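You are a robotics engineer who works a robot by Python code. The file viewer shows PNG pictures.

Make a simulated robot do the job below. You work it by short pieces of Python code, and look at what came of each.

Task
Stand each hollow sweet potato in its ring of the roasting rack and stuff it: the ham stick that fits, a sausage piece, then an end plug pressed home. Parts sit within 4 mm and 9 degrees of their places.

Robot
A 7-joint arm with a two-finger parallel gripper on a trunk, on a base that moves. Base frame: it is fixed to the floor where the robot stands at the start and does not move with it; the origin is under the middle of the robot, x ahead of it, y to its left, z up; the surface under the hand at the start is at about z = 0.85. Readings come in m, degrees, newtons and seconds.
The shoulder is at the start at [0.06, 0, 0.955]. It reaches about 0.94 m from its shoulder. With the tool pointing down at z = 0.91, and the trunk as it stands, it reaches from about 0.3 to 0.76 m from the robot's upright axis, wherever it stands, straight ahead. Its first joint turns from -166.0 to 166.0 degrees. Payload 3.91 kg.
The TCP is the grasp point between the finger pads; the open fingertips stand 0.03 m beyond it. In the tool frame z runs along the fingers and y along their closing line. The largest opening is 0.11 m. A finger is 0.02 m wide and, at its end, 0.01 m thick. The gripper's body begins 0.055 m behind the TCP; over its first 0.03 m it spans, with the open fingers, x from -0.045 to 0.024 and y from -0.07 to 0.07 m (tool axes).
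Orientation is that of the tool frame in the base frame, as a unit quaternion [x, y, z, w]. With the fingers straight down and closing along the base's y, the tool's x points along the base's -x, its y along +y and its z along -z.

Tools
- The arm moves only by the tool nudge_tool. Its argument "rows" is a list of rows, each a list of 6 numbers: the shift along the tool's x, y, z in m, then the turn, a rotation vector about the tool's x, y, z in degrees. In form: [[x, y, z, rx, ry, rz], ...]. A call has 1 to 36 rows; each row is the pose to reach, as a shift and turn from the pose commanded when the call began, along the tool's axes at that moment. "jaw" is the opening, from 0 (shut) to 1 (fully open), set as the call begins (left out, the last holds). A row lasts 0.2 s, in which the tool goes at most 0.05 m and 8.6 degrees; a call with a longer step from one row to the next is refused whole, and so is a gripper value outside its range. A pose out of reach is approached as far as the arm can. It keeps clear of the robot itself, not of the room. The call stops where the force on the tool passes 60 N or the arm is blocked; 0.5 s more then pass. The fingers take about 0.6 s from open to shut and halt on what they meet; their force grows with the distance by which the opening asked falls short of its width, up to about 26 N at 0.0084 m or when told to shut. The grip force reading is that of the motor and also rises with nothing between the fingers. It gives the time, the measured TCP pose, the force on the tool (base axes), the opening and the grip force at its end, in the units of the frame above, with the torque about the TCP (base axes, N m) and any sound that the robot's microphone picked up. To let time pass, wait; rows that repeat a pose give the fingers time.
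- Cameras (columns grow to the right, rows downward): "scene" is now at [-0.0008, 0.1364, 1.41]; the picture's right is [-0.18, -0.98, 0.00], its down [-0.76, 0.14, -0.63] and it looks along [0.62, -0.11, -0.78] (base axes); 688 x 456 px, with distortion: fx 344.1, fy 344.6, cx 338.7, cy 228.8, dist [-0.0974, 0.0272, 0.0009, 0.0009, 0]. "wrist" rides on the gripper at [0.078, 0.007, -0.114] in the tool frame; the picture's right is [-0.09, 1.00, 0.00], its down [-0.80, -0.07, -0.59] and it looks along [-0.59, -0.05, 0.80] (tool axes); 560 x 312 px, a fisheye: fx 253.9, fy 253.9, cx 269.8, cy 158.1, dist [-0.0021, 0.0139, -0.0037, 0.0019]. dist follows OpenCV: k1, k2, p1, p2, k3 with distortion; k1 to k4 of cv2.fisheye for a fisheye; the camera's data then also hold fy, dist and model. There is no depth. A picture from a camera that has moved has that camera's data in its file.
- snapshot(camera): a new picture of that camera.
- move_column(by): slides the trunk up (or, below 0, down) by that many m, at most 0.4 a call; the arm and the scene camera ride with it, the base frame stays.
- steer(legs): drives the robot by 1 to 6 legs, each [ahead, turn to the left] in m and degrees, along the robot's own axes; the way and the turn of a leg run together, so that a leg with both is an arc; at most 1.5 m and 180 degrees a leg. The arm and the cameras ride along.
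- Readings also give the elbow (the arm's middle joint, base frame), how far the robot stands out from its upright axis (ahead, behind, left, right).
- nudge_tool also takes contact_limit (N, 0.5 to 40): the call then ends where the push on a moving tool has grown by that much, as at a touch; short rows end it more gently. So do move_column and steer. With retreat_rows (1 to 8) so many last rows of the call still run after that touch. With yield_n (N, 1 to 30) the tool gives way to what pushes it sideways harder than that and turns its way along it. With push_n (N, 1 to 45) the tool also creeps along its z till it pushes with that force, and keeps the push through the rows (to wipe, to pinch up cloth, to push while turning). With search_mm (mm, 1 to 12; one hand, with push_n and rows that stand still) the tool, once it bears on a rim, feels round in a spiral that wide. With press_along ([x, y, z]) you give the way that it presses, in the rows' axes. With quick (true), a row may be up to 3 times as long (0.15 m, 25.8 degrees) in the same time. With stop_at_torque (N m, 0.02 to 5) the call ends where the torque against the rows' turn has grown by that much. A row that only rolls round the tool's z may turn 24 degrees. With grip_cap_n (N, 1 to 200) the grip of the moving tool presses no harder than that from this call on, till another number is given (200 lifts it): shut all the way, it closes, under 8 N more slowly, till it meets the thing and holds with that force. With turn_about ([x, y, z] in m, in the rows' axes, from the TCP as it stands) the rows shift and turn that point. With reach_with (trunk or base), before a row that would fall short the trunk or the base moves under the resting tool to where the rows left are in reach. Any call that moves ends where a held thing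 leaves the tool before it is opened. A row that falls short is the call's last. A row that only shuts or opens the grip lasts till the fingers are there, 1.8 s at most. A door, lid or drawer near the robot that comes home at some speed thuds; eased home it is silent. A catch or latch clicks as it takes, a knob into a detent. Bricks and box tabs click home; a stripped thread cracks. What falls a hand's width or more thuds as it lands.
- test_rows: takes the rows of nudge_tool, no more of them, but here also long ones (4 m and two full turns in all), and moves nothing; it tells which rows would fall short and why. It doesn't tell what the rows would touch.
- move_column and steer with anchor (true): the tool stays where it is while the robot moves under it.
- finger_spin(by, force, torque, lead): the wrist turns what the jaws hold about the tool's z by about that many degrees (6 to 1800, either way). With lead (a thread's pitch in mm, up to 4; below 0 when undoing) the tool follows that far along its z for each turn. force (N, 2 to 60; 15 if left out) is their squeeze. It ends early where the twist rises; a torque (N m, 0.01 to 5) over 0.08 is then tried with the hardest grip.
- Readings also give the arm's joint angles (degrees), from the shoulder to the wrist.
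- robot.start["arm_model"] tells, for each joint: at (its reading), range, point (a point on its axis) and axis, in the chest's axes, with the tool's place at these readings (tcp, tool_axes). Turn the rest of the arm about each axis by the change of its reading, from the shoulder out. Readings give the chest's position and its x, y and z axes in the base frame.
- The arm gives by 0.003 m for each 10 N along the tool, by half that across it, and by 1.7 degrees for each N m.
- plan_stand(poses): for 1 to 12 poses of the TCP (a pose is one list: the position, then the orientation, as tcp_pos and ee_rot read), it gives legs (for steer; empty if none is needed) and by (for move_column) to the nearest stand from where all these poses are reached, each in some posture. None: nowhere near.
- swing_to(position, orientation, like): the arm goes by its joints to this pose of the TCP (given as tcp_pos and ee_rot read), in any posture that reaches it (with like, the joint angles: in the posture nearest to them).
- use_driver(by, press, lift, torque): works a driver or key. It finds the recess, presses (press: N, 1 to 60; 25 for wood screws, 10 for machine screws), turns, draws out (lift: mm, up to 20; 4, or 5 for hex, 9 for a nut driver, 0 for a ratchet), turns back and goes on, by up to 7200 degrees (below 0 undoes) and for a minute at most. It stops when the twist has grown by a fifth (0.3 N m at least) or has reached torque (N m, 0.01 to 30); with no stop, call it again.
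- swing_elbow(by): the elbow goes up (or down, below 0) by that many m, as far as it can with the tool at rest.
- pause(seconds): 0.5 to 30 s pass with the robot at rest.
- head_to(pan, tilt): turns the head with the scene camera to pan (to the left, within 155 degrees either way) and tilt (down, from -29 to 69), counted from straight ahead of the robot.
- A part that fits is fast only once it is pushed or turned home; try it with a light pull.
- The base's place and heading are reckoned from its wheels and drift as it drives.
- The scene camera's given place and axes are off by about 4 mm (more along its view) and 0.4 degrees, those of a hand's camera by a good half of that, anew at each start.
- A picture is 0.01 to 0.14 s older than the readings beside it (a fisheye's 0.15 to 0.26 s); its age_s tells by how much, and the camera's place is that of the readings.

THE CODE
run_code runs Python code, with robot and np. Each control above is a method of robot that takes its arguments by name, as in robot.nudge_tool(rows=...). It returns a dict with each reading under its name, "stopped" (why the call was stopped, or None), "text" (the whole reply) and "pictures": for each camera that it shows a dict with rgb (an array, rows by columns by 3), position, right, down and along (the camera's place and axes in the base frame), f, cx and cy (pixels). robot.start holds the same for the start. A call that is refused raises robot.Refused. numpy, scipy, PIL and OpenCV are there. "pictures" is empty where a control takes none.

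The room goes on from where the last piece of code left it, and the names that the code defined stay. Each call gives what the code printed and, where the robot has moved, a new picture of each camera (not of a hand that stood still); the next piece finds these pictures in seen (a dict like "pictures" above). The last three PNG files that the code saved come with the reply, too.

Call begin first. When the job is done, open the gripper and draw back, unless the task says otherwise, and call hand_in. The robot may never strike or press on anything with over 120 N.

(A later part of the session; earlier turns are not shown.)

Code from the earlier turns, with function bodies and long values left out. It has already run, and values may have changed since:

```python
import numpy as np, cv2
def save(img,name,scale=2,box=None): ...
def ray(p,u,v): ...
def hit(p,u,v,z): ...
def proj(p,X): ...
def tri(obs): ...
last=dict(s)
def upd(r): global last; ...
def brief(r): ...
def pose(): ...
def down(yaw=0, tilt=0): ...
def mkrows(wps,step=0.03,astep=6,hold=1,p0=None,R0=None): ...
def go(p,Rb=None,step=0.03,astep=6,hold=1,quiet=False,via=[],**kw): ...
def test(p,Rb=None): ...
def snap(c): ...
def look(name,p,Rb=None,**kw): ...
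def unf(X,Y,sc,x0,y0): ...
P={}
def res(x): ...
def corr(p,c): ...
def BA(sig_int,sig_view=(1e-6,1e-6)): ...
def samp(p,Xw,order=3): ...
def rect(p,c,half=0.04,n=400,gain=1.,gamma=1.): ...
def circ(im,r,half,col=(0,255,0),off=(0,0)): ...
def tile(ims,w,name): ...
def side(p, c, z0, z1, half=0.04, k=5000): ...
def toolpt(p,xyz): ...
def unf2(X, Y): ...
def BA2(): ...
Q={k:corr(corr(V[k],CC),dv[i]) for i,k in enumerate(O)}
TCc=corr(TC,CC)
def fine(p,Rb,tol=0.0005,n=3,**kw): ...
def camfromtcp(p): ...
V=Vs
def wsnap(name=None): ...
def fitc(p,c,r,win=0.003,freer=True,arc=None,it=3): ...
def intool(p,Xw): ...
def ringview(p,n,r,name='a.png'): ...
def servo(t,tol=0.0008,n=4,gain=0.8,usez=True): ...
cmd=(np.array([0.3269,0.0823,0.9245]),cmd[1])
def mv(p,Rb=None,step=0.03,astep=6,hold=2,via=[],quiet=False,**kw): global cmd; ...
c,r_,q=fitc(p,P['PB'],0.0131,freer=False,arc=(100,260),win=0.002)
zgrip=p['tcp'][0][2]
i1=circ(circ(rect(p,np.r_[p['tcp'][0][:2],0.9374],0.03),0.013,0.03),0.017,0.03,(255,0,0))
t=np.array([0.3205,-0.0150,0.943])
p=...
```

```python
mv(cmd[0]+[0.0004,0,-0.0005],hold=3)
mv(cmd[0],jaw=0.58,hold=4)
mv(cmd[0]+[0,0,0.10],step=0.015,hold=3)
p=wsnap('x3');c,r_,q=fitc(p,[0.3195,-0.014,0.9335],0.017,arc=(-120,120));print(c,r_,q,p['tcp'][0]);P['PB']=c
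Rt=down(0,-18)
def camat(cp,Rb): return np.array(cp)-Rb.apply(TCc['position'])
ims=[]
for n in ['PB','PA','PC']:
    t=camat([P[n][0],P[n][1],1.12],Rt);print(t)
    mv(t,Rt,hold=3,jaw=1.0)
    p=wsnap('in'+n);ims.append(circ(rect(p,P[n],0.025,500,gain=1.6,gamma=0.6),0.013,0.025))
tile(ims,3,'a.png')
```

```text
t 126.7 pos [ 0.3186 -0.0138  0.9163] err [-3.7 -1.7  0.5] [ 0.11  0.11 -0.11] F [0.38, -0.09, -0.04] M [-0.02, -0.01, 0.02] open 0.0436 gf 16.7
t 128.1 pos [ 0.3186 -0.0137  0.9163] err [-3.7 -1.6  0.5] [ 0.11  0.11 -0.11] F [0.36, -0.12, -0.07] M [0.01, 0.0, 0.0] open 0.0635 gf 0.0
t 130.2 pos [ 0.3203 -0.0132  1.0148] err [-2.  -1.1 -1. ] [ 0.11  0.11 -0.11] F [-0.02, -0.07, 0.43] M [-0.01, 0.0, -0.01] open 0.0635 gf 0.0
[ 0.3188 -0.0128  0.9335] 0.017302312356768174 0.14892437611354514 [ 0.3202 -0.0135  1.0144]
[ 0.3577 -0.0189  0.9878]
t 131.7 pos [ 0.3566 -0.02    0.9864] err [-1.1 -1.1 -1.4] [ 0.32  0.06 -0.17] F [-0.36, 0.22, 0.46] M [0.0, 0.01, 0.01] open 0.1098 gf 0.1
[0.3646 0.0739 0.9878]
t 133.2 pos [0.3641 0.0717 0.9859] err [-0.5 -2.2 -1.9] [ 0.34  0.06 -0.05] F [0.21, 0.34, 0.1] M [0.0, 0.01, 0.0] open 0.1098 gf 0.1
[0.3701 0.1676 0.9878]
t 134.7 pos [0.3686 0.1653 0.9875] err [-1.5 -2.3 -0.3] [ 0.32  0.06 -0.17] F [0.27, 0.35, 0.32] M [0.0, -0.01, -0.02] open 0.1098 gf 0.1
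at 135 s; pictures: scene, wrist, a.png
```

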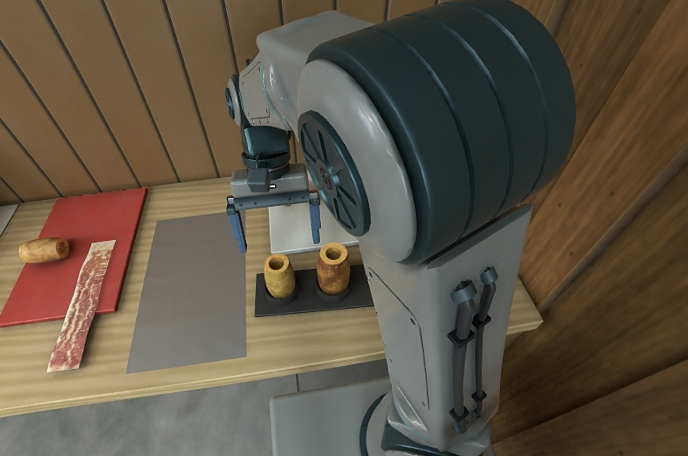

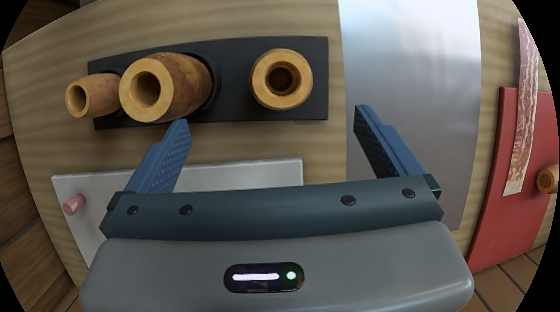

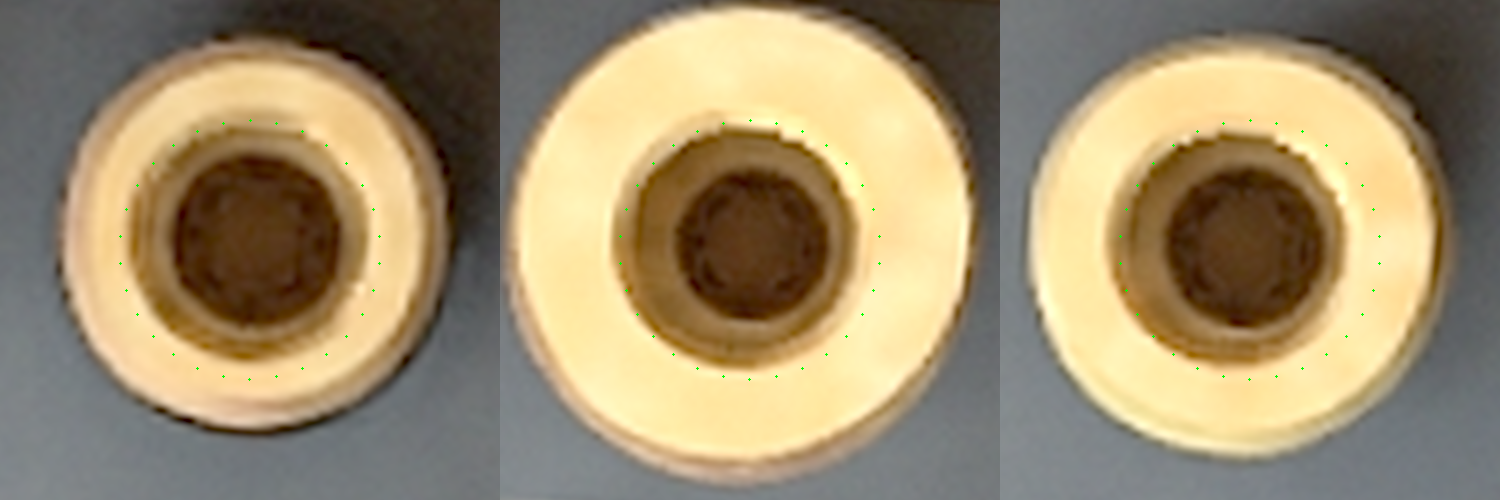

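```python
Rt=down(0,-10)
mv(cmd[0]+[0.01,0,0.02],hold=1)
ims=[]
for n in ['PC','PA','PB']:
    for j,dy in enumerate([0.022,0,-0.022]):
        t=camat([P[n][0],P[n][1]+dy,1.13],Rt)
        mv(t,Rt,hold=3,quiet=True)
        p=wsnap('in%s%d'%(n,j));ims.append(circ(rect(p,P[n],0.025,400,gain=1.6,gamma=0.6),0.013,0.025))
print(t)
tile(ims,3,'a.png')
```

```text
t 135.3 pos [0.3786 0.165  1.0076] err [-1.5 -2.6 -0.2] [ 0.34  0.06 -0.05] F [-0.3, 0.6, 0.0] M [-0.07, 0.02, -0.03] open 0.1098 gf 0.0
[ 0.3757 -0.0409  1.0045]
at 144 s; pictures: scene, wrist, a.png
```

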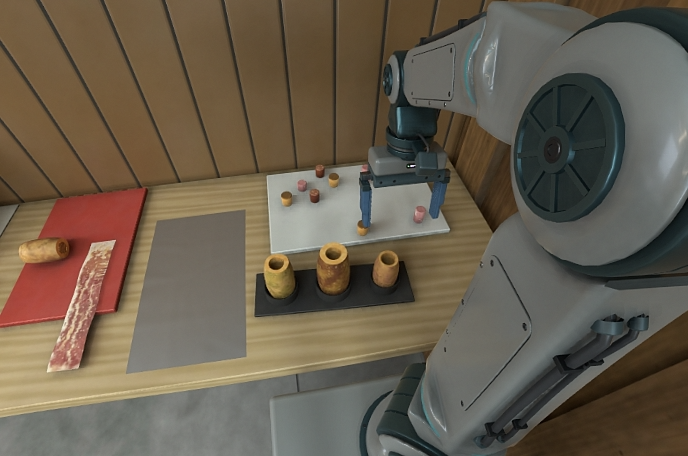

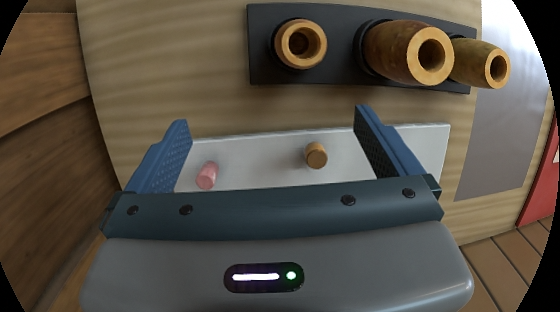

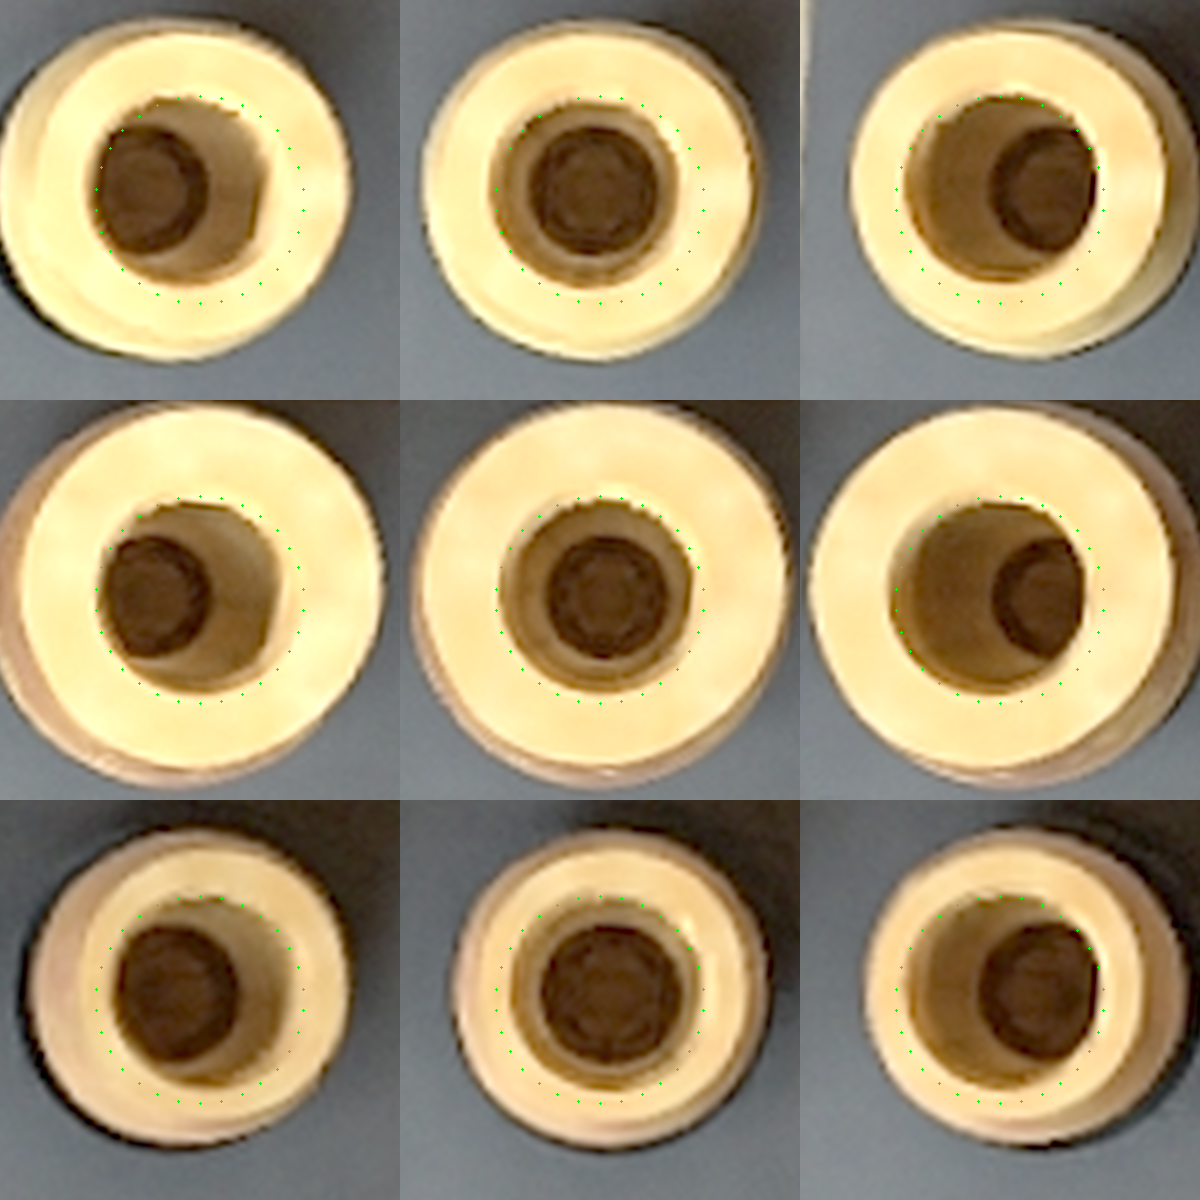

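```python
RO={'PA':0.0225,'PB':0.0171,'PC':0.0195}
init={'PC':[(143,190),(193,190),(256,190)],'PA':[(149,197),(207,197),(256,197)],'PB':[(169,193),(211,194),(248,193)]}
for n in ['PA','PC','PB']:
    rows=[]
    for j in range(3):
        p=V['in%s%d'%(n,j)]
        arc=[(-170,-10),(0,360),(10,170)][j]
        ct,rt,qt=fitc(p,P[n]+[0.001,0,0],RO[n],win=0.0025,arc=arc,freer=False)
        u,v=init[n][j];c0=P[n]+np.array([(200-v)/8000,(200-u)/8000,0])
        rb={'PA':0.0076,'PC':0.008,'PB':0.0087}[n]
        cb,rb2,qb=fitc(p,c0,rb,win=0.001,arc=[(-180,0),(0,360),(0,180)][j],freer=(j==1))
        print(n,j,ct[:2],round(rt*1000,2),'floor',((cb-ct)[:2]*1000).round(2),round(rb2*1000,2),'cam',p['position'])
        rows.append((p['position'][1]-ct[1],cb[1]-ct[1],p['position'][2]-P[n][2],rb2))
    rows=np.array(rows);k=np.polyfit(rows[:,0],rows[:,1],1)[0];h=rows[:,2].mean()
    D=h*k/(1-k);print(n,'depth',D,'floor z',P[n][2]-D,'bore r',rows[1,3]*(h+D)/h)
```

```text
PA 0 [0.3279 0.0798] 22.5 floor [-1.77  6.5 ] 7.6 cam [0.3251 0.0984 1.1299]
PA 1 [0.3277 0.0796] 22.5 floor [-1.68 -0.32] 7.62 cam [0.3243 0.0781 1.13  ]
PA 2 [0.3269 0.0813] 22.5 floor [-1.09 -7.93] 7.6 cam [0.3246 0.0578 1.1287]
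PA depth 0.08929870521677073 floor z 0.8692012947832293 bore r 0.011600387622611827
PC 0 [0.3333 0.1746] 19.5 floor [-0.86  6.2 ] 8.0 cam [0.3316 0.1944 1.1306]
PC 1 [0.3326 0.1746] 19.5 floor [-0.28 -0.05] 8.05 cam [0.3314 0.173  1.129 ]
PC 2 [0.3328 0.1731] 19.5 floor [-0.28 -6.15] 8.0 cam [0.331  0.1509 1.1289]
PC depth 0.07520497198453262 floor z 0.8737950280154674 bore r 0.011407621559438303
PB 0 [ 0.3208 -0.0144] 17.1 floor [-1.22  5.45] 8.7 cam [0.3174 0.0076 1.1282]
PB 1 [ 0.3205 -0.0143] 17.09 floor [-1.03  0.17] 8.7 cam [ 0.3176 -0.0141  1.1301]
PB 2 [ 0.3202 -0.0128] 17.1 floor [-0.34 -6.15] 8.7 cam [ 0.3186 -0.0369  1.1298]
PB depth 0.06598176415249046 floor z 0.8675182358475095 bore r 0.01163528932840856
at 144 s; pictures: none, as the robot has not moved
```

```python
V['x4']=wsnap()
for n in ['PA','PC','PB']:
    obs=[]
    for k in ['x2','x3','inPA','inPB','inPC','inPA0','inPA1','inPA2','inPC0','inPC1','inPC2','inPB0','inPB1','inPB2']:
        if n=='PB' and k=='x2': continue
        p=V[k];d=P[n][:2]-p['position'][:2];a=np.degrees(np.arctan2(d[1],d[0]))
        u,v=proj(p,P[n])[0]
        if v>125 or np.linalg.norm(d)>0.16: continue
        arc=None if n=='PA' else (a-110,a+110)
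        c,r_,q=fitc(p,P[n]+[0.001,0,0],RO[n],win=0.0025,arc=arc)
        print(n,k,c[:2],round(r_*1000,2),round(q,2),'slope',(d/(p['position'][2]-P[n][2])).round(2))
        if q<0.22: obs.append((p,*proj(p,c)[0]))
    print(tri(obs))
```

```text
PA x2 [0.3257 0.0794] 22.46 0.16 slope [ 0.44 -0.6 ]
PA x3 [0.3248 0.0815] 22.63 0.14 slope [0.49 0.52]
PA inPA [0.3274 0.0807] 22.57 0.14 slope [0.   0.02]
PA inPB [0.3252 0.0808] 22.68 0.17 slope [0.04 0.59]
PA inPC [0.327  0.0814] 22.43 0.19 slope [-0.03 -0.57]
PA inPA0 [0.3274 0.0798] 22.61 0.2 slope [ 0.   -0.11]
PA inPA1 [0.3276 0.0796] 22.55 0.16 slope [0.01 0.01]
PA inPA2 [0.3272 0.0812] 22.55 0.19 slope [0.01 0.13]
PA inPC0 [0.3279 0.0801] 22.61 0.17 slope [-0.03 -0.66]
PA inPC1 [0.3278 0.0805] 22.54 0.18 slope [-0.03 -0.55]
PA inPC2 [0.3283 0.0792] 22.48 0.21 slope [-0.03 -0.42]
PA inPB0 [0.3277 0.0798] 22.7 0.15 slope [0.05 0.43]
PA inPB1 [0.3275 0.0803] 22.78 0.16 slope [0.05 0.55]
PA inPB2 [0.3277 0.0811] 22.75 0.17 slope [0.04 0.68]
(array([0.3271, 0.0804, 0.9585]), [[1.5, 1.4], [-1.6, 2.7], [-0.6, -0.5], [-0.4, 2.8], [-1.3, 0.4], [0.8, -0.5], [1.2, -0.9], [-1.2, -0.1], [0.1, -1.0], [-0.3, -1.0], [1.2, -2.0], [0.8, -0.8], [0.1, -0.6], [-0.7, -0.8]])
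PC x2 [0.3311 0.1738] 19.6 0.17 slope [ 0.44 -0.03]
PC inPA [0.3326 0.1733] 19.04 0.1 slope [0.03 0.57]
PC inPC [0.3311 0.1758] 20.15 0.2 slope [0.01 0.02]
PC inPA0 [0.3323 0.1728] 19.19 0.11 slope [0.03 0.42]
PC inPA1 [0.3327 0.1722] 19.07 0.07 slope [0.04 0.53]
PC inPA2 [0.3323 0.1729] 18.89 0.11 slope [0.04 0.65]
PC inPC0 [0.3328 0.1768] 21.5 0.2 slope [-0.   -0.11]
PC inPC1 [0.3316 0.1753] 20.38 0.11 slope [-0.  0.]
PC inPC2 [0.3324 0.1725] 20.0 0.17 slope [0.   0.13]
(array([0.3324, 0.1749, 0.945 ]), [[1.5, -0.7], [-0.8, -0.5], [-1.4, 1.9], [0.6, -0.1], [0.7, -0.6], [-0.5, -0.2], [-2.2, -0.3], [-0.7, 1.1], [2.7, -0.2]])
PB x3 [ 0.3188 -0.0127] 17.36 0.15 slope [ 0.39 -0.03]
PB inPA [ 0.3205 -0.0114] 17.33 0.07 slope [-0.03 -0.49]
PB inPB [ 0.3193 -0.0125] 18.42 0.11 slope [0.   0.01]
PB inPA0 [ 0.3205 -0.0119] 17.3 0.1 slope [-0.03 -0.57]
PB inPA1 [ 0.3209 -0.0116] 18.45 0.14 slope [-0.03 -0.46]
PB inPA2 [ 0.3205 -0.0114] 17.41 0.12 slope [-0.03 -0.36]
PB inPB0 [ 0.3208 -0.0146] 16.92 0.08 slope [ 0.01 -0.1 ]
PB inPB1 [ 0.3192 -0.0133] 18.7 0.17 slope [0.01 0.01]
PB inPB2 [ 0.3197 -0.0141] 18.22 0.11 slope [0.   0.12]
(array([ 0.3202, -0.0134,  0.9299]), [[-0.6, 0.1], [-0.3, -0.3], [-1.2, 1.2], [0.5, -0.4], [-0.3, -0.8], [-0.8, -0.2], [2.0, -1.1], [0.0, 1.2], [0.5, 0.6]])
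at 144 s; pictures: none, as the robot has not moved
```

```python
P['PA']=np.array([0.3272,0.0803,0.9585]);P['PC']=np.array([0.3324,0.1740,0.949]);P['PB']=np.array([0.3202,-0.0133,0.933])
def hover(n,r,Rb,dz=0.05,jaw=0.42,via=[]):
    t=P[n]+[0,0,dz]
    mv(t+(cmd[0]-pose()[0])*0.7,Rb,via=via,jaw=jaw,hold=3)
    p=wsnap('h'+n);d=P[n][:2]-p['position'][:2];a=np.degrees(np.arctan2(d[1],d[0]))
    c,r_,q=fitc(p,P[n],r,win=0.003,arc=(a-105,a+105))
    print(n,'fit',c,round(r_*1000,2),round(q,2),'shift',((c-P[n])*1000).round(1),'tcp',p['tcp'][0])
    return p,c,r_
p,c,r_=hover('H3',0.0105,down(0),via=[([0.45,-0.04,1.0],down(0))])
tile([circ(rect(p,c,0.025),r_,0.025)],1,'a.png')
save(p['rgb'][::-1,::-1],'b.png',3,(0,60,560,312))
```

```text
t 146.3 pos [ 0.5893 -0.0408  0.955 ] err [-2.  -3.7 -2.2] [ 0.11  0.46 -0.11] F [0.26, 0.03, 0.13] M [0.0, 0.0, 0.0] open 0.0468 gf 0.1
H3 fit [ 0.591  -0.0386  0.9074] 10.84 0.09 shift [0.1 0.1 0. ] tcp [ 0.5894 -0.0406  0.9552]
at 146 s; pictures: scene, wrist, a.png, b.png
```

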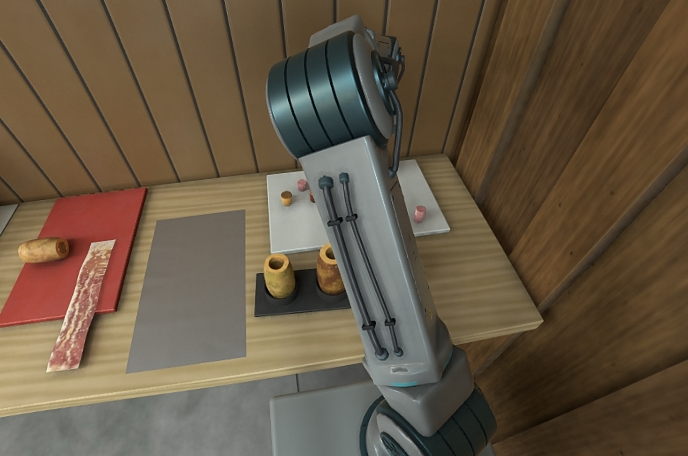

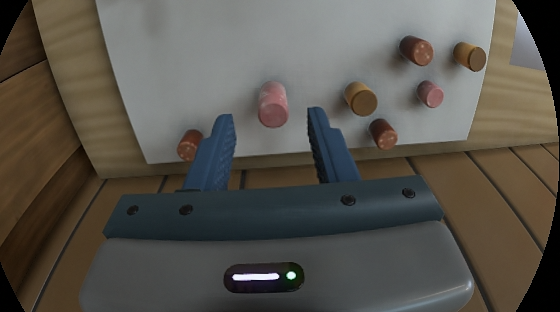

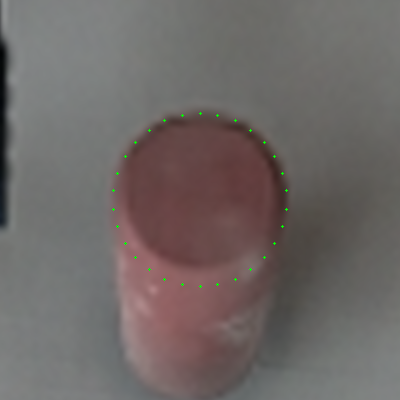

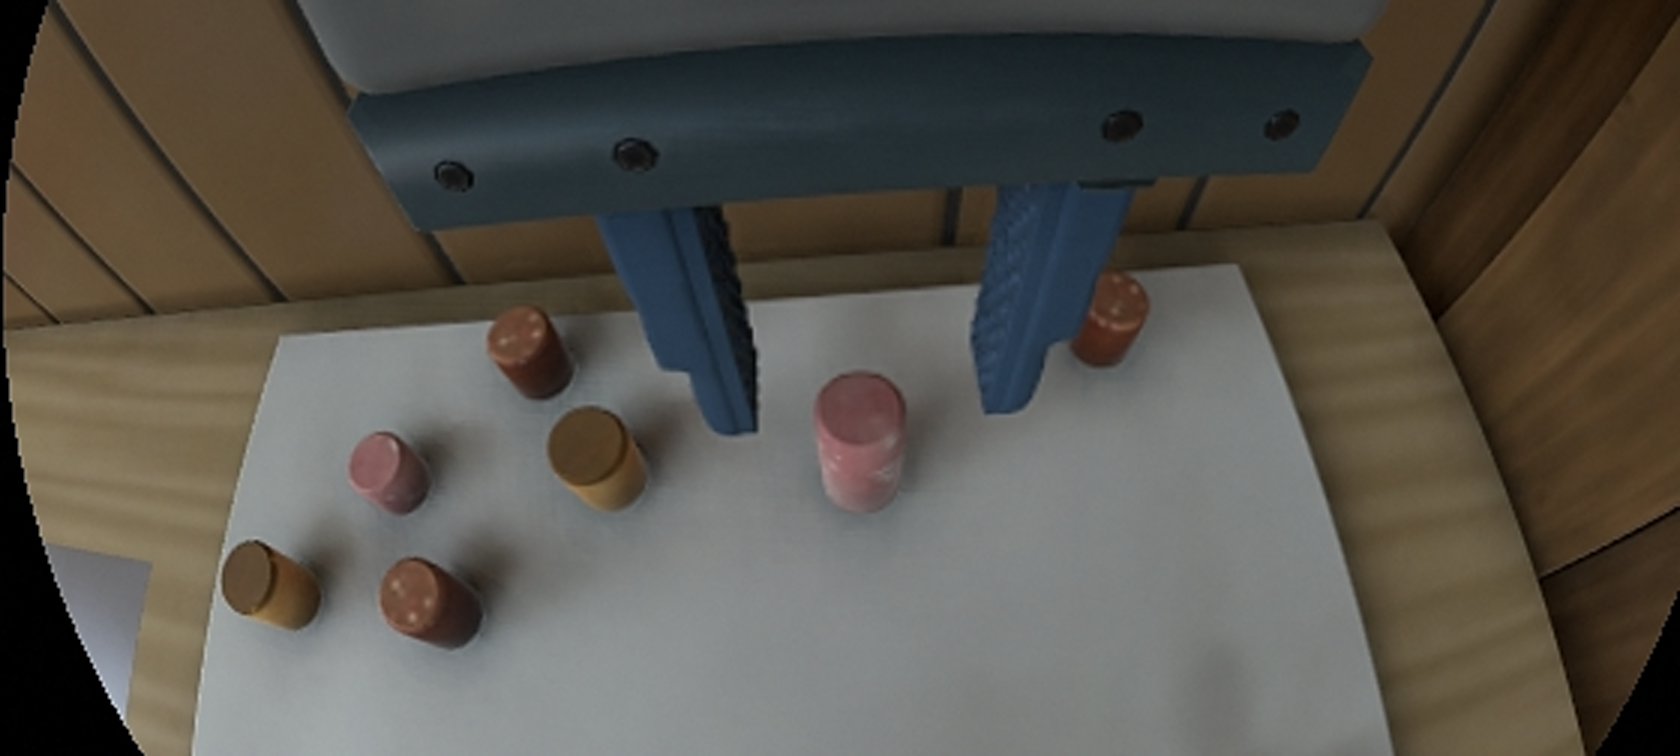

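```python
def bear(p,uv):
    o,d=ray(p,*uv);return o[:2],d[:2]/np.linalg.norm(d[:2])
L={'h':[bear(V['hH3'],unf(X,Y,3,0,60)) for X,Y in [(268,280),(445,260),(950,220),(1190,215)]],
   'w6':[bear(Q['w6'],unf(X,Y,3,0,100)) for X,Y in [(405,175),(724,130),(912,130),(1093,110)]],
   'w2':[bear(Q['w2'],unf(X,Y,4,160,150)) for X,Y in [(290,60),(521,40),(745,30)]],
   'w4':[bear(Q['w4'],unf(X,Y,3,0,100)) for X,Y in [(1068,110),(1195,245),(1340,370),(1470,505)]]}
for xw in (0.68,0.70,0.72):
    print(xw,{k:[round(float(o[1]+d[1]*(xw-o[0])/d[0]),3) for o,d in v] for k,v in L.items()})
print('table back edge',hit(V['hH3'],*unf(950,245,3,0,60),0.849),hit(V['hH3'],*unf(460,283,3,0,60),0.849))
def descend(n,c,r,zt,p):
    t=np.r_[c[:2],zt]
    mv(cmd[0]+t-p['tcp'][0],step=0.012,contact_limit=3,hold=3)
    for i in range(3):
        p=wsnap();d=c[:2]-p['position'][:2];a=np.degrees(np.arctan2(d[1],d[0]))
        c,r_,q=fitc(p,c,r,win=0.0025,arc=(a-105,a+105))
        e=np.r_[c[:2],zt]-p['tcp'][0]
        print(' at',p['tcp'][0],'part',c,round(r_*1000,2),round(q,2),'e',(e*1000).round(1))
        if np.abs(e[:2]).max()<0.0007 and abs(e[2])<0.0012 or i==2: break
        mv(cmd[0]+0.8*e,hold=3,quiet=True)
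    return p,c
p,c=descend('H3',c,0.0108,0.9225,p)
tile([circ(rect(p,c,0.03),0.0108,0.03)],1,'a.png')
```

```text
0.68 {'h': [0.202, 0.109, -0.077, -0.172], 'w6': [0.209, 0.017, -0.077, -0.173], 'w2': [0.115, 0.018, -0.078], 'w4': [0.109, 0.015, -0.078, -0.17]}
0.7 {'h': [0.23, 0.126, -0.082, -0.188], 'w6': [0.23, 0.022, -0.081, -0.185], 'w2': [0.121, 0.017, -0.088], 'w4': [0.122, 0.019, -0.082, -0.182]}
0.72 {'h': [0.258, 0.144, -0.087, -0.205], 'w6': [0.25, 0.026, -0.084, -0.196], 'w2': [0.127, 0.015, -0.097], 'w4': [0.134, 0.023, -0.086, -0.194]}
table back edge [ 0.6836 -0.0791  0.849 ] [0.6842 0.1132 0.849 ]
t 148.4 pos [ 0.5911 -0.0383  0.9236] err [-1.8 -3.2 -0.9] [ 0.11  0.34 -0.11] F [-0.12, -0.08, 0.11] M [0.01, -0.04, -0.04] open 0.0468 gf 0.2
 at [ 0.5917 -0.0392  0.9232] part [ 0.5912 -0.0401  0.9074] 10.96 0.08 e [-0.5 -0.9 -0.7]
 at [ 0.5905 -0.0392  0.9232] part [ 0.5914 -0.0398  0.9074] 10.77 0.06 e [ 0.9 -0.6 -0.7]
 at [ 0.5916 -0.0391  0.9225] part [ 0.5908 -0.0394  0.9074] 10.75 0.06 e [-0.8 -0.3  0. ]
at 150 s; pictures: scene, wrist, a.png
```

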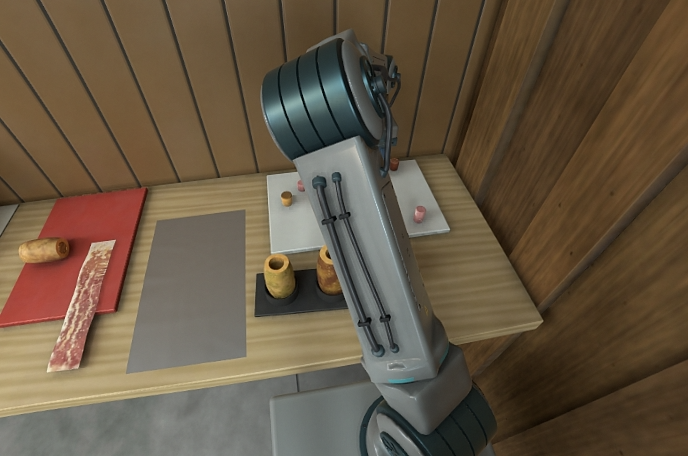

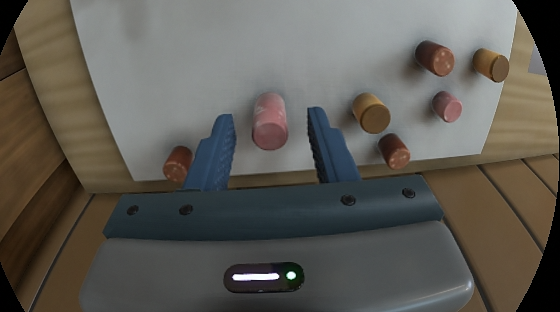

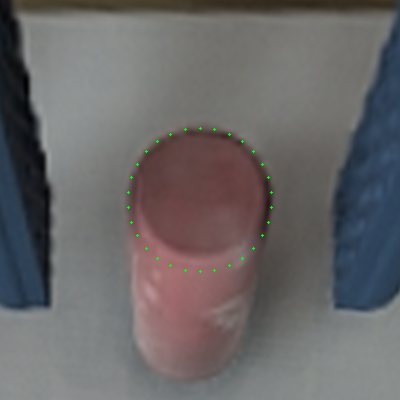

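```python
def gripcheck(name,ztop,r,L,cap=12,lift=0.03):
    mv(cmd[0],jaw=0.0,grip_cap_n=cap,hold=6)
    p=wsnap();zt=p['tcp'][0][2]-ztop
    p1=p
    mv(cmd[0]+[0,0,lift],step=0.01,hold=3)
    p=wsnap();ims=[]
    for q in (p1,p):
        c=q['tcp'][0]+[0,0,-zt]
        im=rect(q,c,0.03,480);circ(im,r,0.03)
        ims.append(im)
    ims.append(cv2.resize(np.ascontiguousarray(p['rgb'][70:166,222:318][::-1,::-1]),None,fx=5,fy=5,interpolation=cv2.INTER_CUBIC))
    tile(ims,3,name)
    print('top below tcp',zt,'bottom below tcp',zt+L)
    return p,zt
p,zt=gripcheck('a.png',0.9074,0.0108,0.0504)
```

```text
t 153.2 pos [ 0.5906 -0.0397  0.9222] err [-2.6 -3.4 -1.2] [ 0.11  0.23 -0.34] F [-0.1, 0.05, 0.36] M [-0.01, -0.01, -0.01] open 0.0202 gf 12.4
t 154.7 pos [ 0.5909 -0.0391  0.9516] err [-2.3 -2.8 -1.8] [ 0.11  0.23 -0.34] F [0.17, 0.08, -0.15] M [-0.03, 0.02, 0.02] open 0.0202 gf 12.4
top below tcp 0.014751374204268197 bottom below tcp 0.0651513742042682
at 155 s; pictures: scene, wrist, a.png
```

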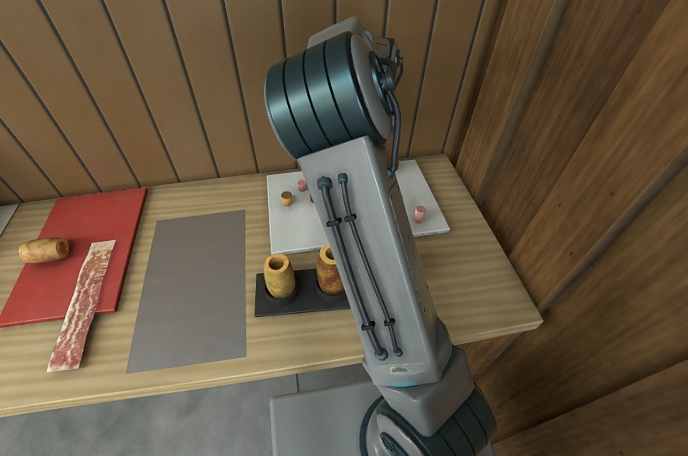

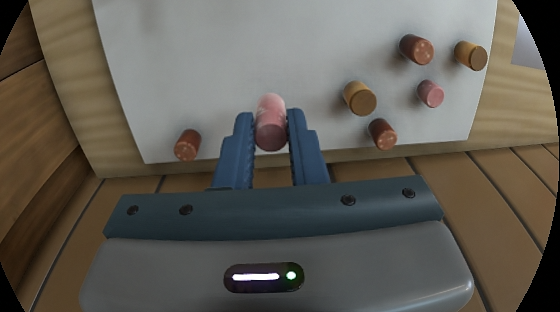

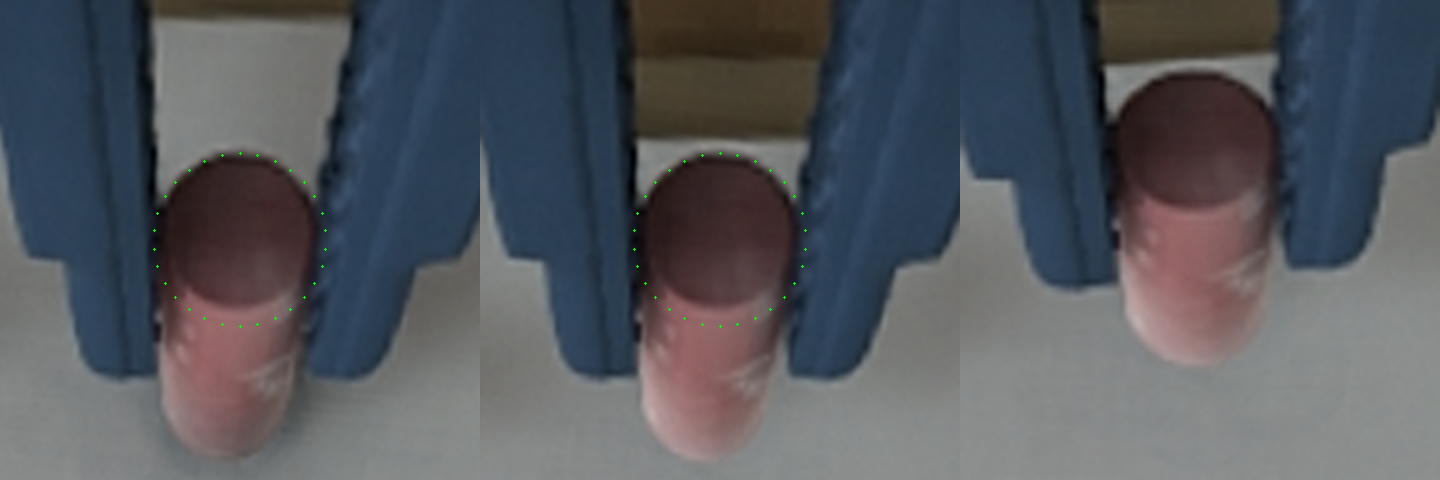

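```python
def potfit(p,n):
    # near part of the top: outer edge and the mouth of the bore
    c,r_,q=fitc(p,P[n],RO[n],win=0.003,arc=(75,285),freer=False)
    return c,q
def potview(p,n,c,extra=None):
    im=rect(p,c,0.03,480);circ(im,0.013,0.03);circ(im,RO[n],0.03,(255,0,0))
    return im
off=np.array([-0.001,0.0003])   # part's axis in tool x,y
zb=0.065
bias=cmd[0]-pose()[0]
mv(np.r_[P['PA'][:2],P['PA'][2]+zb+0.02]+bias*[1,1,0],down(0),via=[([0.55,-0.02,1.045],down(0))],hold=3)
p=wsnap();c,q=potfit(p,'PA');print(c,q,intool(p,c)*1000)
tile([potview(p,'PA',c)],1,'a.png')
```

```text
t 158.0 pos [0.3288 0.0789 1.0432] err [-0.7 -4.2 -0.3] [ 0.11  0.23 -0.34] F [-0.41, -0.09, -0.38] M [0.0, 0.0, 0.02] open 0.0202 gf 12.5
[0.3282 0.0805 0.9585] 0.15067934791653387 [ 0.208   0.9934 85.0062]
at 158 s; pictures: scene, wrist, a.png
```

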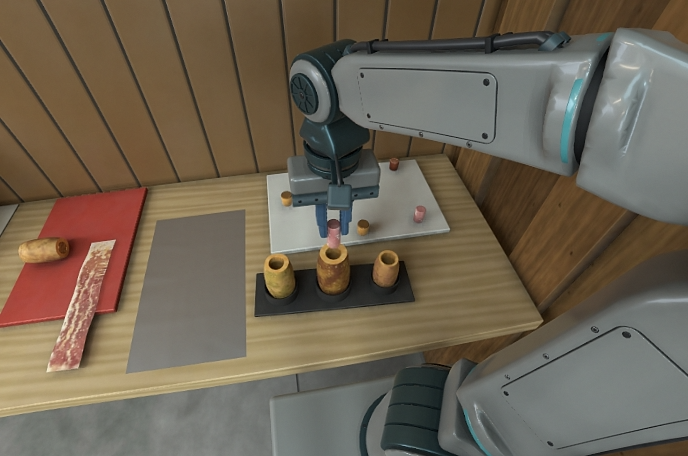

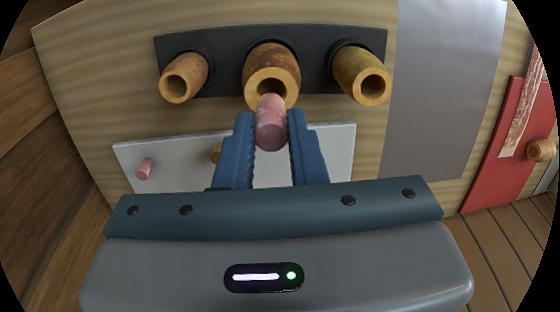

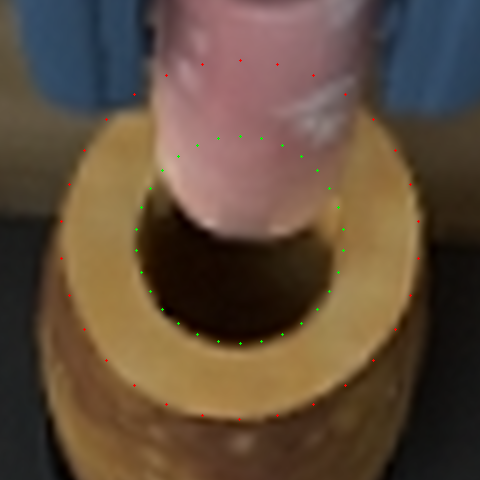

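```python
def align(n,off,zb,gap,p,c,nit=4,tol=0.0005):
    for i in range(nit):
        tl=intool(p,c);e=p['tcp'][1].apply([tl[0]-off[0],tl[1]-off[1],0]);e[2]=(c[2]+zb+gap)-p['tcp'][0][2]
        print(' e',(e*1000).round(1),'c',c,'tcp',p['tcp'][0])
        if np.abs(e[:2]).max()<tol and abs(e[2])<0.0015: break
        if i==nit-1: break
        if abs(e[2])<0.0015: e[2]=0
        mv(cmd[0]+e*[0.75,0.75,1],step=0.006,hold=3,quiet=True)
        p=wsnap();c,q=potfit(p,n)
    return p,c
p,c=align('PA',off,zb,0.003,p,c,nit=5)
tile([potview(p,'PA',c)],1,'a.png')
```

```text
e [ -1.2   0.7 -17. ] c [0.3282 0.0805 0.9585] tcp [0.3288 0.0794 1.0435]
 e [ 0.8 -1.3  0.5] c [0.3289 0.0801 0.9585] tcp [0.3274 0.081  1.026 ]
 e [-0.4 -0.1  1.2] c [0.3279 0.0812 0.9585] tcp [0.3275 0.081  1.0253]
at 160 s; pictures: scene, wrist, a.png
```

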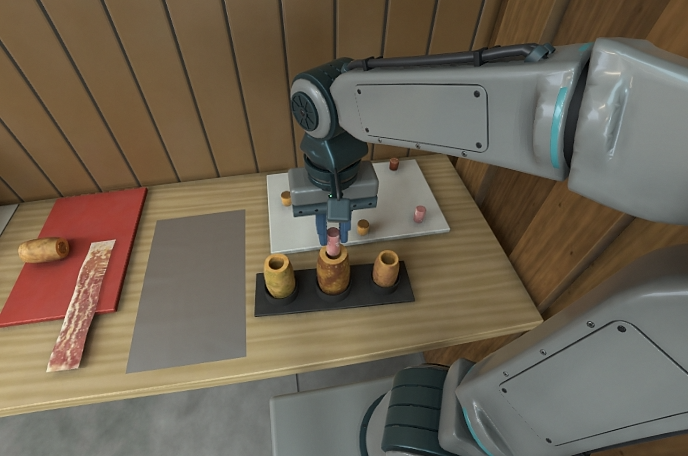

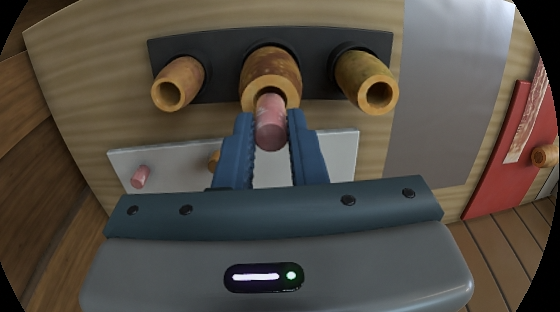

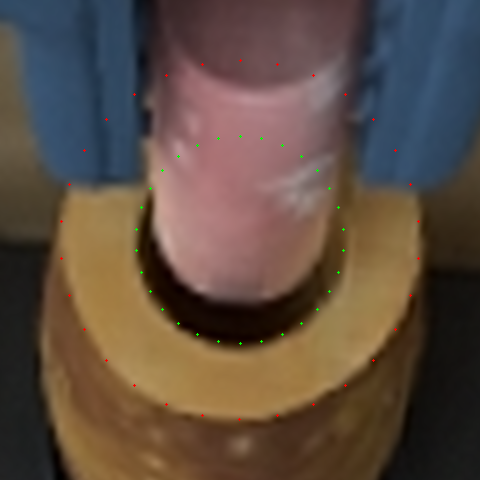

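```python
mv(cmd[0]+[-0.0006,0,0],hold=2,quiet=True)
mv(cmd[0]+[0,0,-0.014],step=0.002,contact_limit=3,hold=3)
p=wsnap();c,q=potfit(p,'PA');print(c,intool(p,c)*1000);ims=[potview(p,'PA',c)]
if not last['stopped']:
    mv(cmd[0]+[0,0,(c[2]+0.033)-p['tcp'][0][2]],step=0.002,contact_limit=3,hold=3)
    p=wsnap();c,q=potfit(p,'PA');print(c,intool(p,c)*1000);ims+=[potview(p,'PA',c)]
tile(ims,len(ims),'a.png')
```

```text
t 163.3 pos [0.3261 0.0822 1.0124] err [-2.5 -0.4 -0.1] [ 0.11  0.23 -0.34] F [0.1, -0.25, -0.19] M [0.03, 0.05, -0.02] open 0.0202 gf 12.2
[0.3278 0.0818 0.9585] [-1.8012  0.0501 53.9591]
t 166.3 pos [0.3273 0.0816 0.9922] err [-1.3 -1.   0.7] [ 0.11  0.23 -0.34] F [-0.21, -0.33, -0.16] M [0.01, -0.01, 0.02] open 0.0202 gf 12.1
[0.3284 0.0809 0.9585] [-1.6553 -0.0052 33.6793]
at 166 s; pictures: scene, wrist, a.png
```

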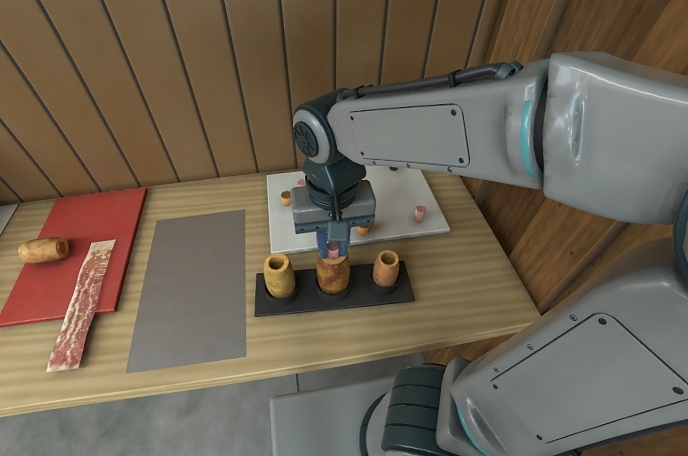

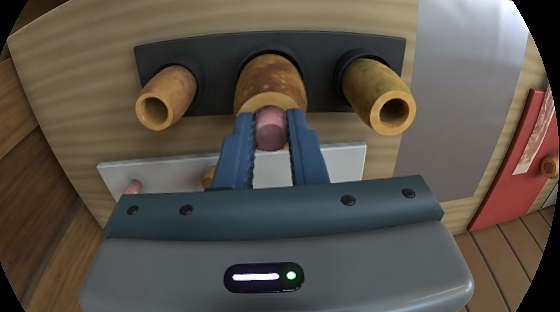

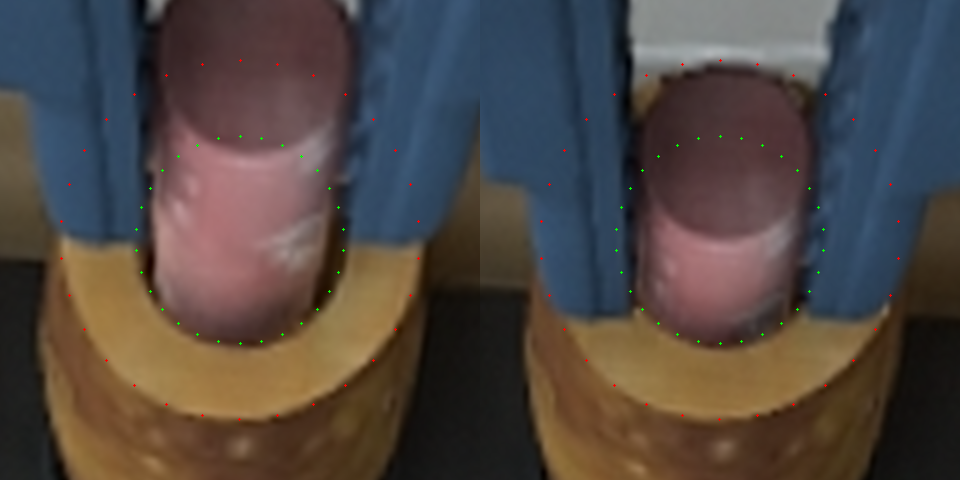

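```python
mv(cmd[0]+[0,0,-0.0015],step=0.001,contact_limit=3,hold=2,quiet=True)
mv(cmd[0],jaw=0.33,hold=5)
mv(cmd[0]+[0,0,0.025],step=0.01,hold=2)
def peek(n,dys=(0.022,0,-0.022),name='a.png'):
    ims=[];out=[]
    for dy in dys:
        mv(camat([P[n][0],P[n][1]+dy,1.135],down(0,-10)),down(0,-10),hold=3,quiet=True)
        p=wsnap();out.append(p);ims.append(circ(rect(p,P[n],0.025,400,gain=1.4,gamma=0.6),0.013,0.025))
    tile(ims,len(ims),name);return out
pk=peek('PA')
```

```text
t 167.4 pos [0.3268 0.0809 0.9922] err [-1.8 -1.7  2.2] [ 0.11  0.11 -0.34] F [-0.7, -0.3, -0.2] M [0.0, -0.03, 0.02] open 0.0202 gf 12.5
   >> stopped in row 3: the force on the tool changed by as much as was asked; the commanded pose now lies on the row's line, as far along as the tool got
t 169.0 pos [0.3268 0.081  0.9922] err [-1.8 -1.6  0. ] [ 0.11  0.11 -0.34] F [0.17, 0.1, 0.55] M [0.02, 0.03, 0.0] open 0.036 gf 0.0
t 170.1 pos [0.3261 0.082  1.0172] err [-2.5 -0.6  0. ] [ 0.11  0.11 -0.34] F [-0.03, -0.09, -0.09] M [-0.01, 0.0, -0.03] open 0.036 gf 0.1
at 173 s; pictures: scene, wrist, a.png
```

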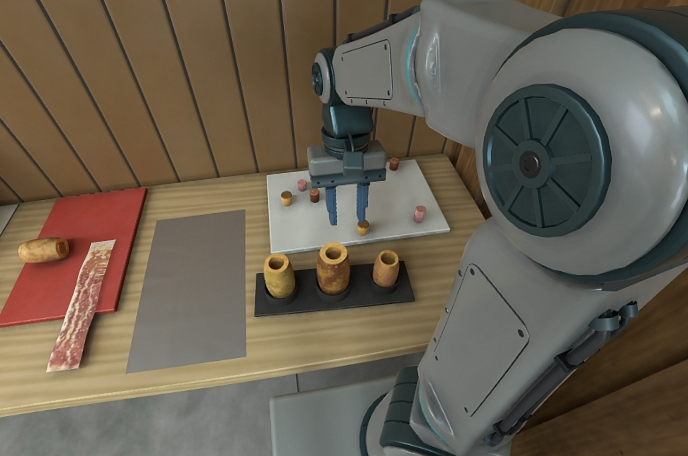

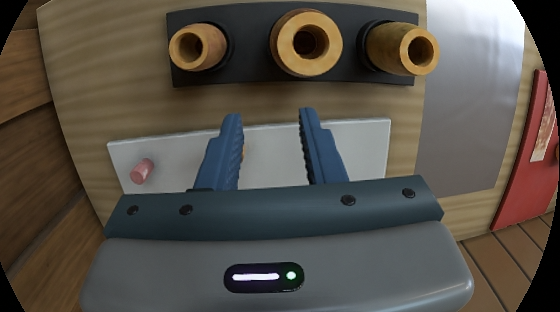

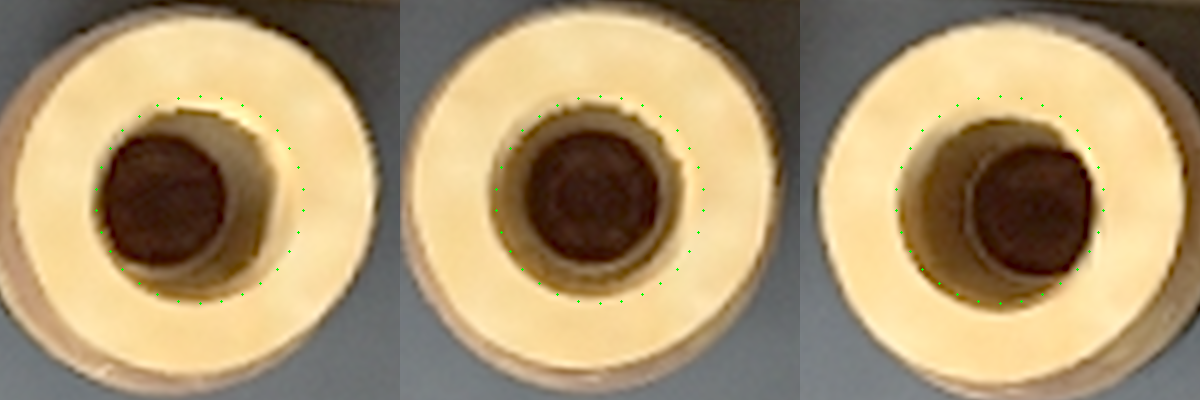

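```python
def depth(n,pk,rb,k0):
    rows=[]
    for p in pk:
        dy=p['position'][1]-P[n][1];arc=(-170,-10) if dy>0.008 else ((10,170) if dy<-0.008 else (0,360))
        ct,rt,qt=fitc(p,P[n],RO[n],win=0.0025,arc=arc,freer=False)
        cb,rb2,qb=fitc(p,ct+k0*np.r_[(p['position']-ct)[:2],0],rb,win=0.0015,arc=arc,freer=False)
        rows.append((p['position'][1]-ct[1],cb[1]-ct[1],p['position'][2]-P[n][2]))
    rows=np.array(rows);k=np.polyfit(rows[:,0],rows[:,1],1)[0];h=rows[:,2].mean()
    print(n,'depth mm',round(h*k/(1-k)*1000,1),(rows[:,:2]*1000).round(1).tolist())
depth('PA',pk,0.0084,0.21)
p,c,r_=hover('H2',0.0108,down(0),via=[([0.45,-0.1,0.99],down(0))])
i1=circ(rect(p,c,0.03),r_,0.03)
assert np.linalg.norm(c-P['H2'])<0.004
p,c=descend('H2',c,0.0108,0.891+0.018,p)
tile([i1,circ(rect(p,c,0.03),0.0108,0.03)],2,'a.png')
```

```text
PA depth mm 48.3 [[19.9, 4.6], [-2.1, 0.1], [-25.0, -5.0]]
t 175.3 pos [ 0.4576 -0.1268  0.9408] err [-2.3 -2.7  0.7] [ 0.11  0.11 -0.11] F [0.44, -0.42, -0.16] M [-0.01, -0.04, 0.02] open 0.0461 gf 0.0
H2 fit [ 0.459  -0.1269  0.891 ] 10.19 0.11 shift [ 2.  -0.2  0. ] tcp [ 0.4572 -0.1268  0.9402]
t 177.3 pos [ 0.4588 -0.1238  0.9071] err [-2.9  0.5 -1.8] [ 0.11  0.11 -0.11] F [0.15, 0.08, 0.03] M [0.04, -0.04, -0.02] open 0.0461 gf 0.1
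 at [ 0.459  -0.1247  0.9074] part [ 0.4588 -0.1259  0.891 ] 10.07 0.13 e [-0.2 -1.2  1.6]
 at [ 0.459  -0.1262  0.9096] part [ 0.459  -0.1267  0.891 ] 10.13 0.17 e [-0.1 -0.5 -0.6]
at 178 s; pictures: scene, wrist, a.png
```

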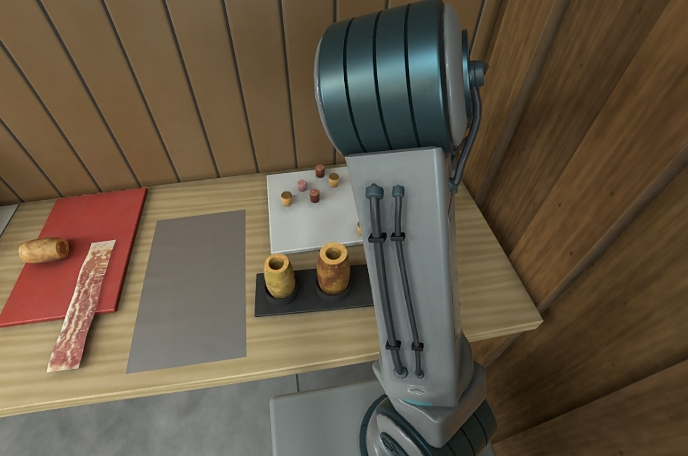

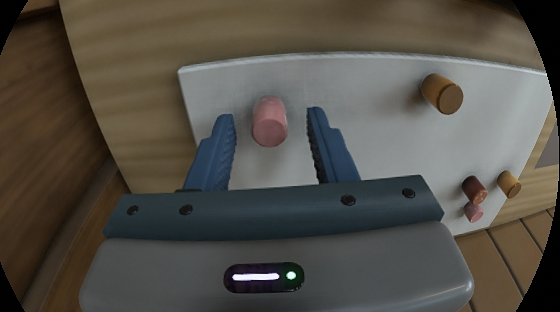

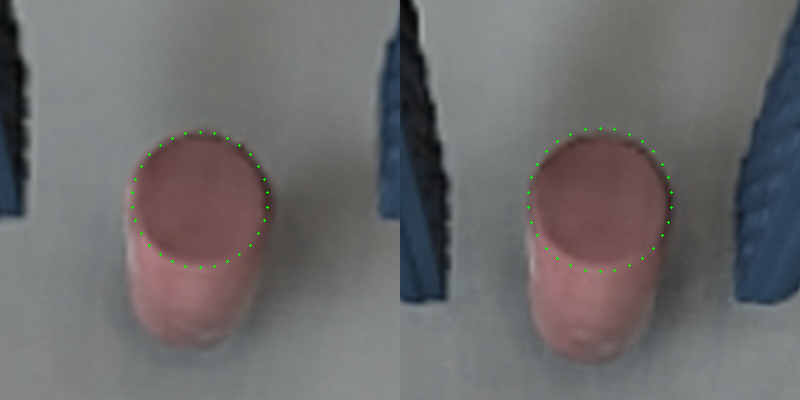

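```python
mv(cmd[0]+[-0.001,-0.0003,0],hold=2,quiet=True)
p,zt=gripcheck('a.png',0.8925,0.0108,0.0355)
```

```text
t 181.9 pos [ 0.4577 -0.1277  0.9094] err [-2.8 -2.2 -0.7] [ 0.    0.11 -0.11] F [0.12, 0.04, 0.02] M [0.01, 0.0, -0.01] open 0.0201 gf 11.8
t 183.4 pos [ 0.4581 -0.1273  0.9386] err [-2.4 -1.8 -1.5] [ 0.    0.11 -0.11] F [-0.13, 0.04, 0.14] M [-0.01, 0.03, -0.02] open 0.0201 gf 12.0
top below tcp 0.01712795841784276 bottom below tcp 0.052627958417842756
at 183 s; pictures: scene, wrist, a.png
```

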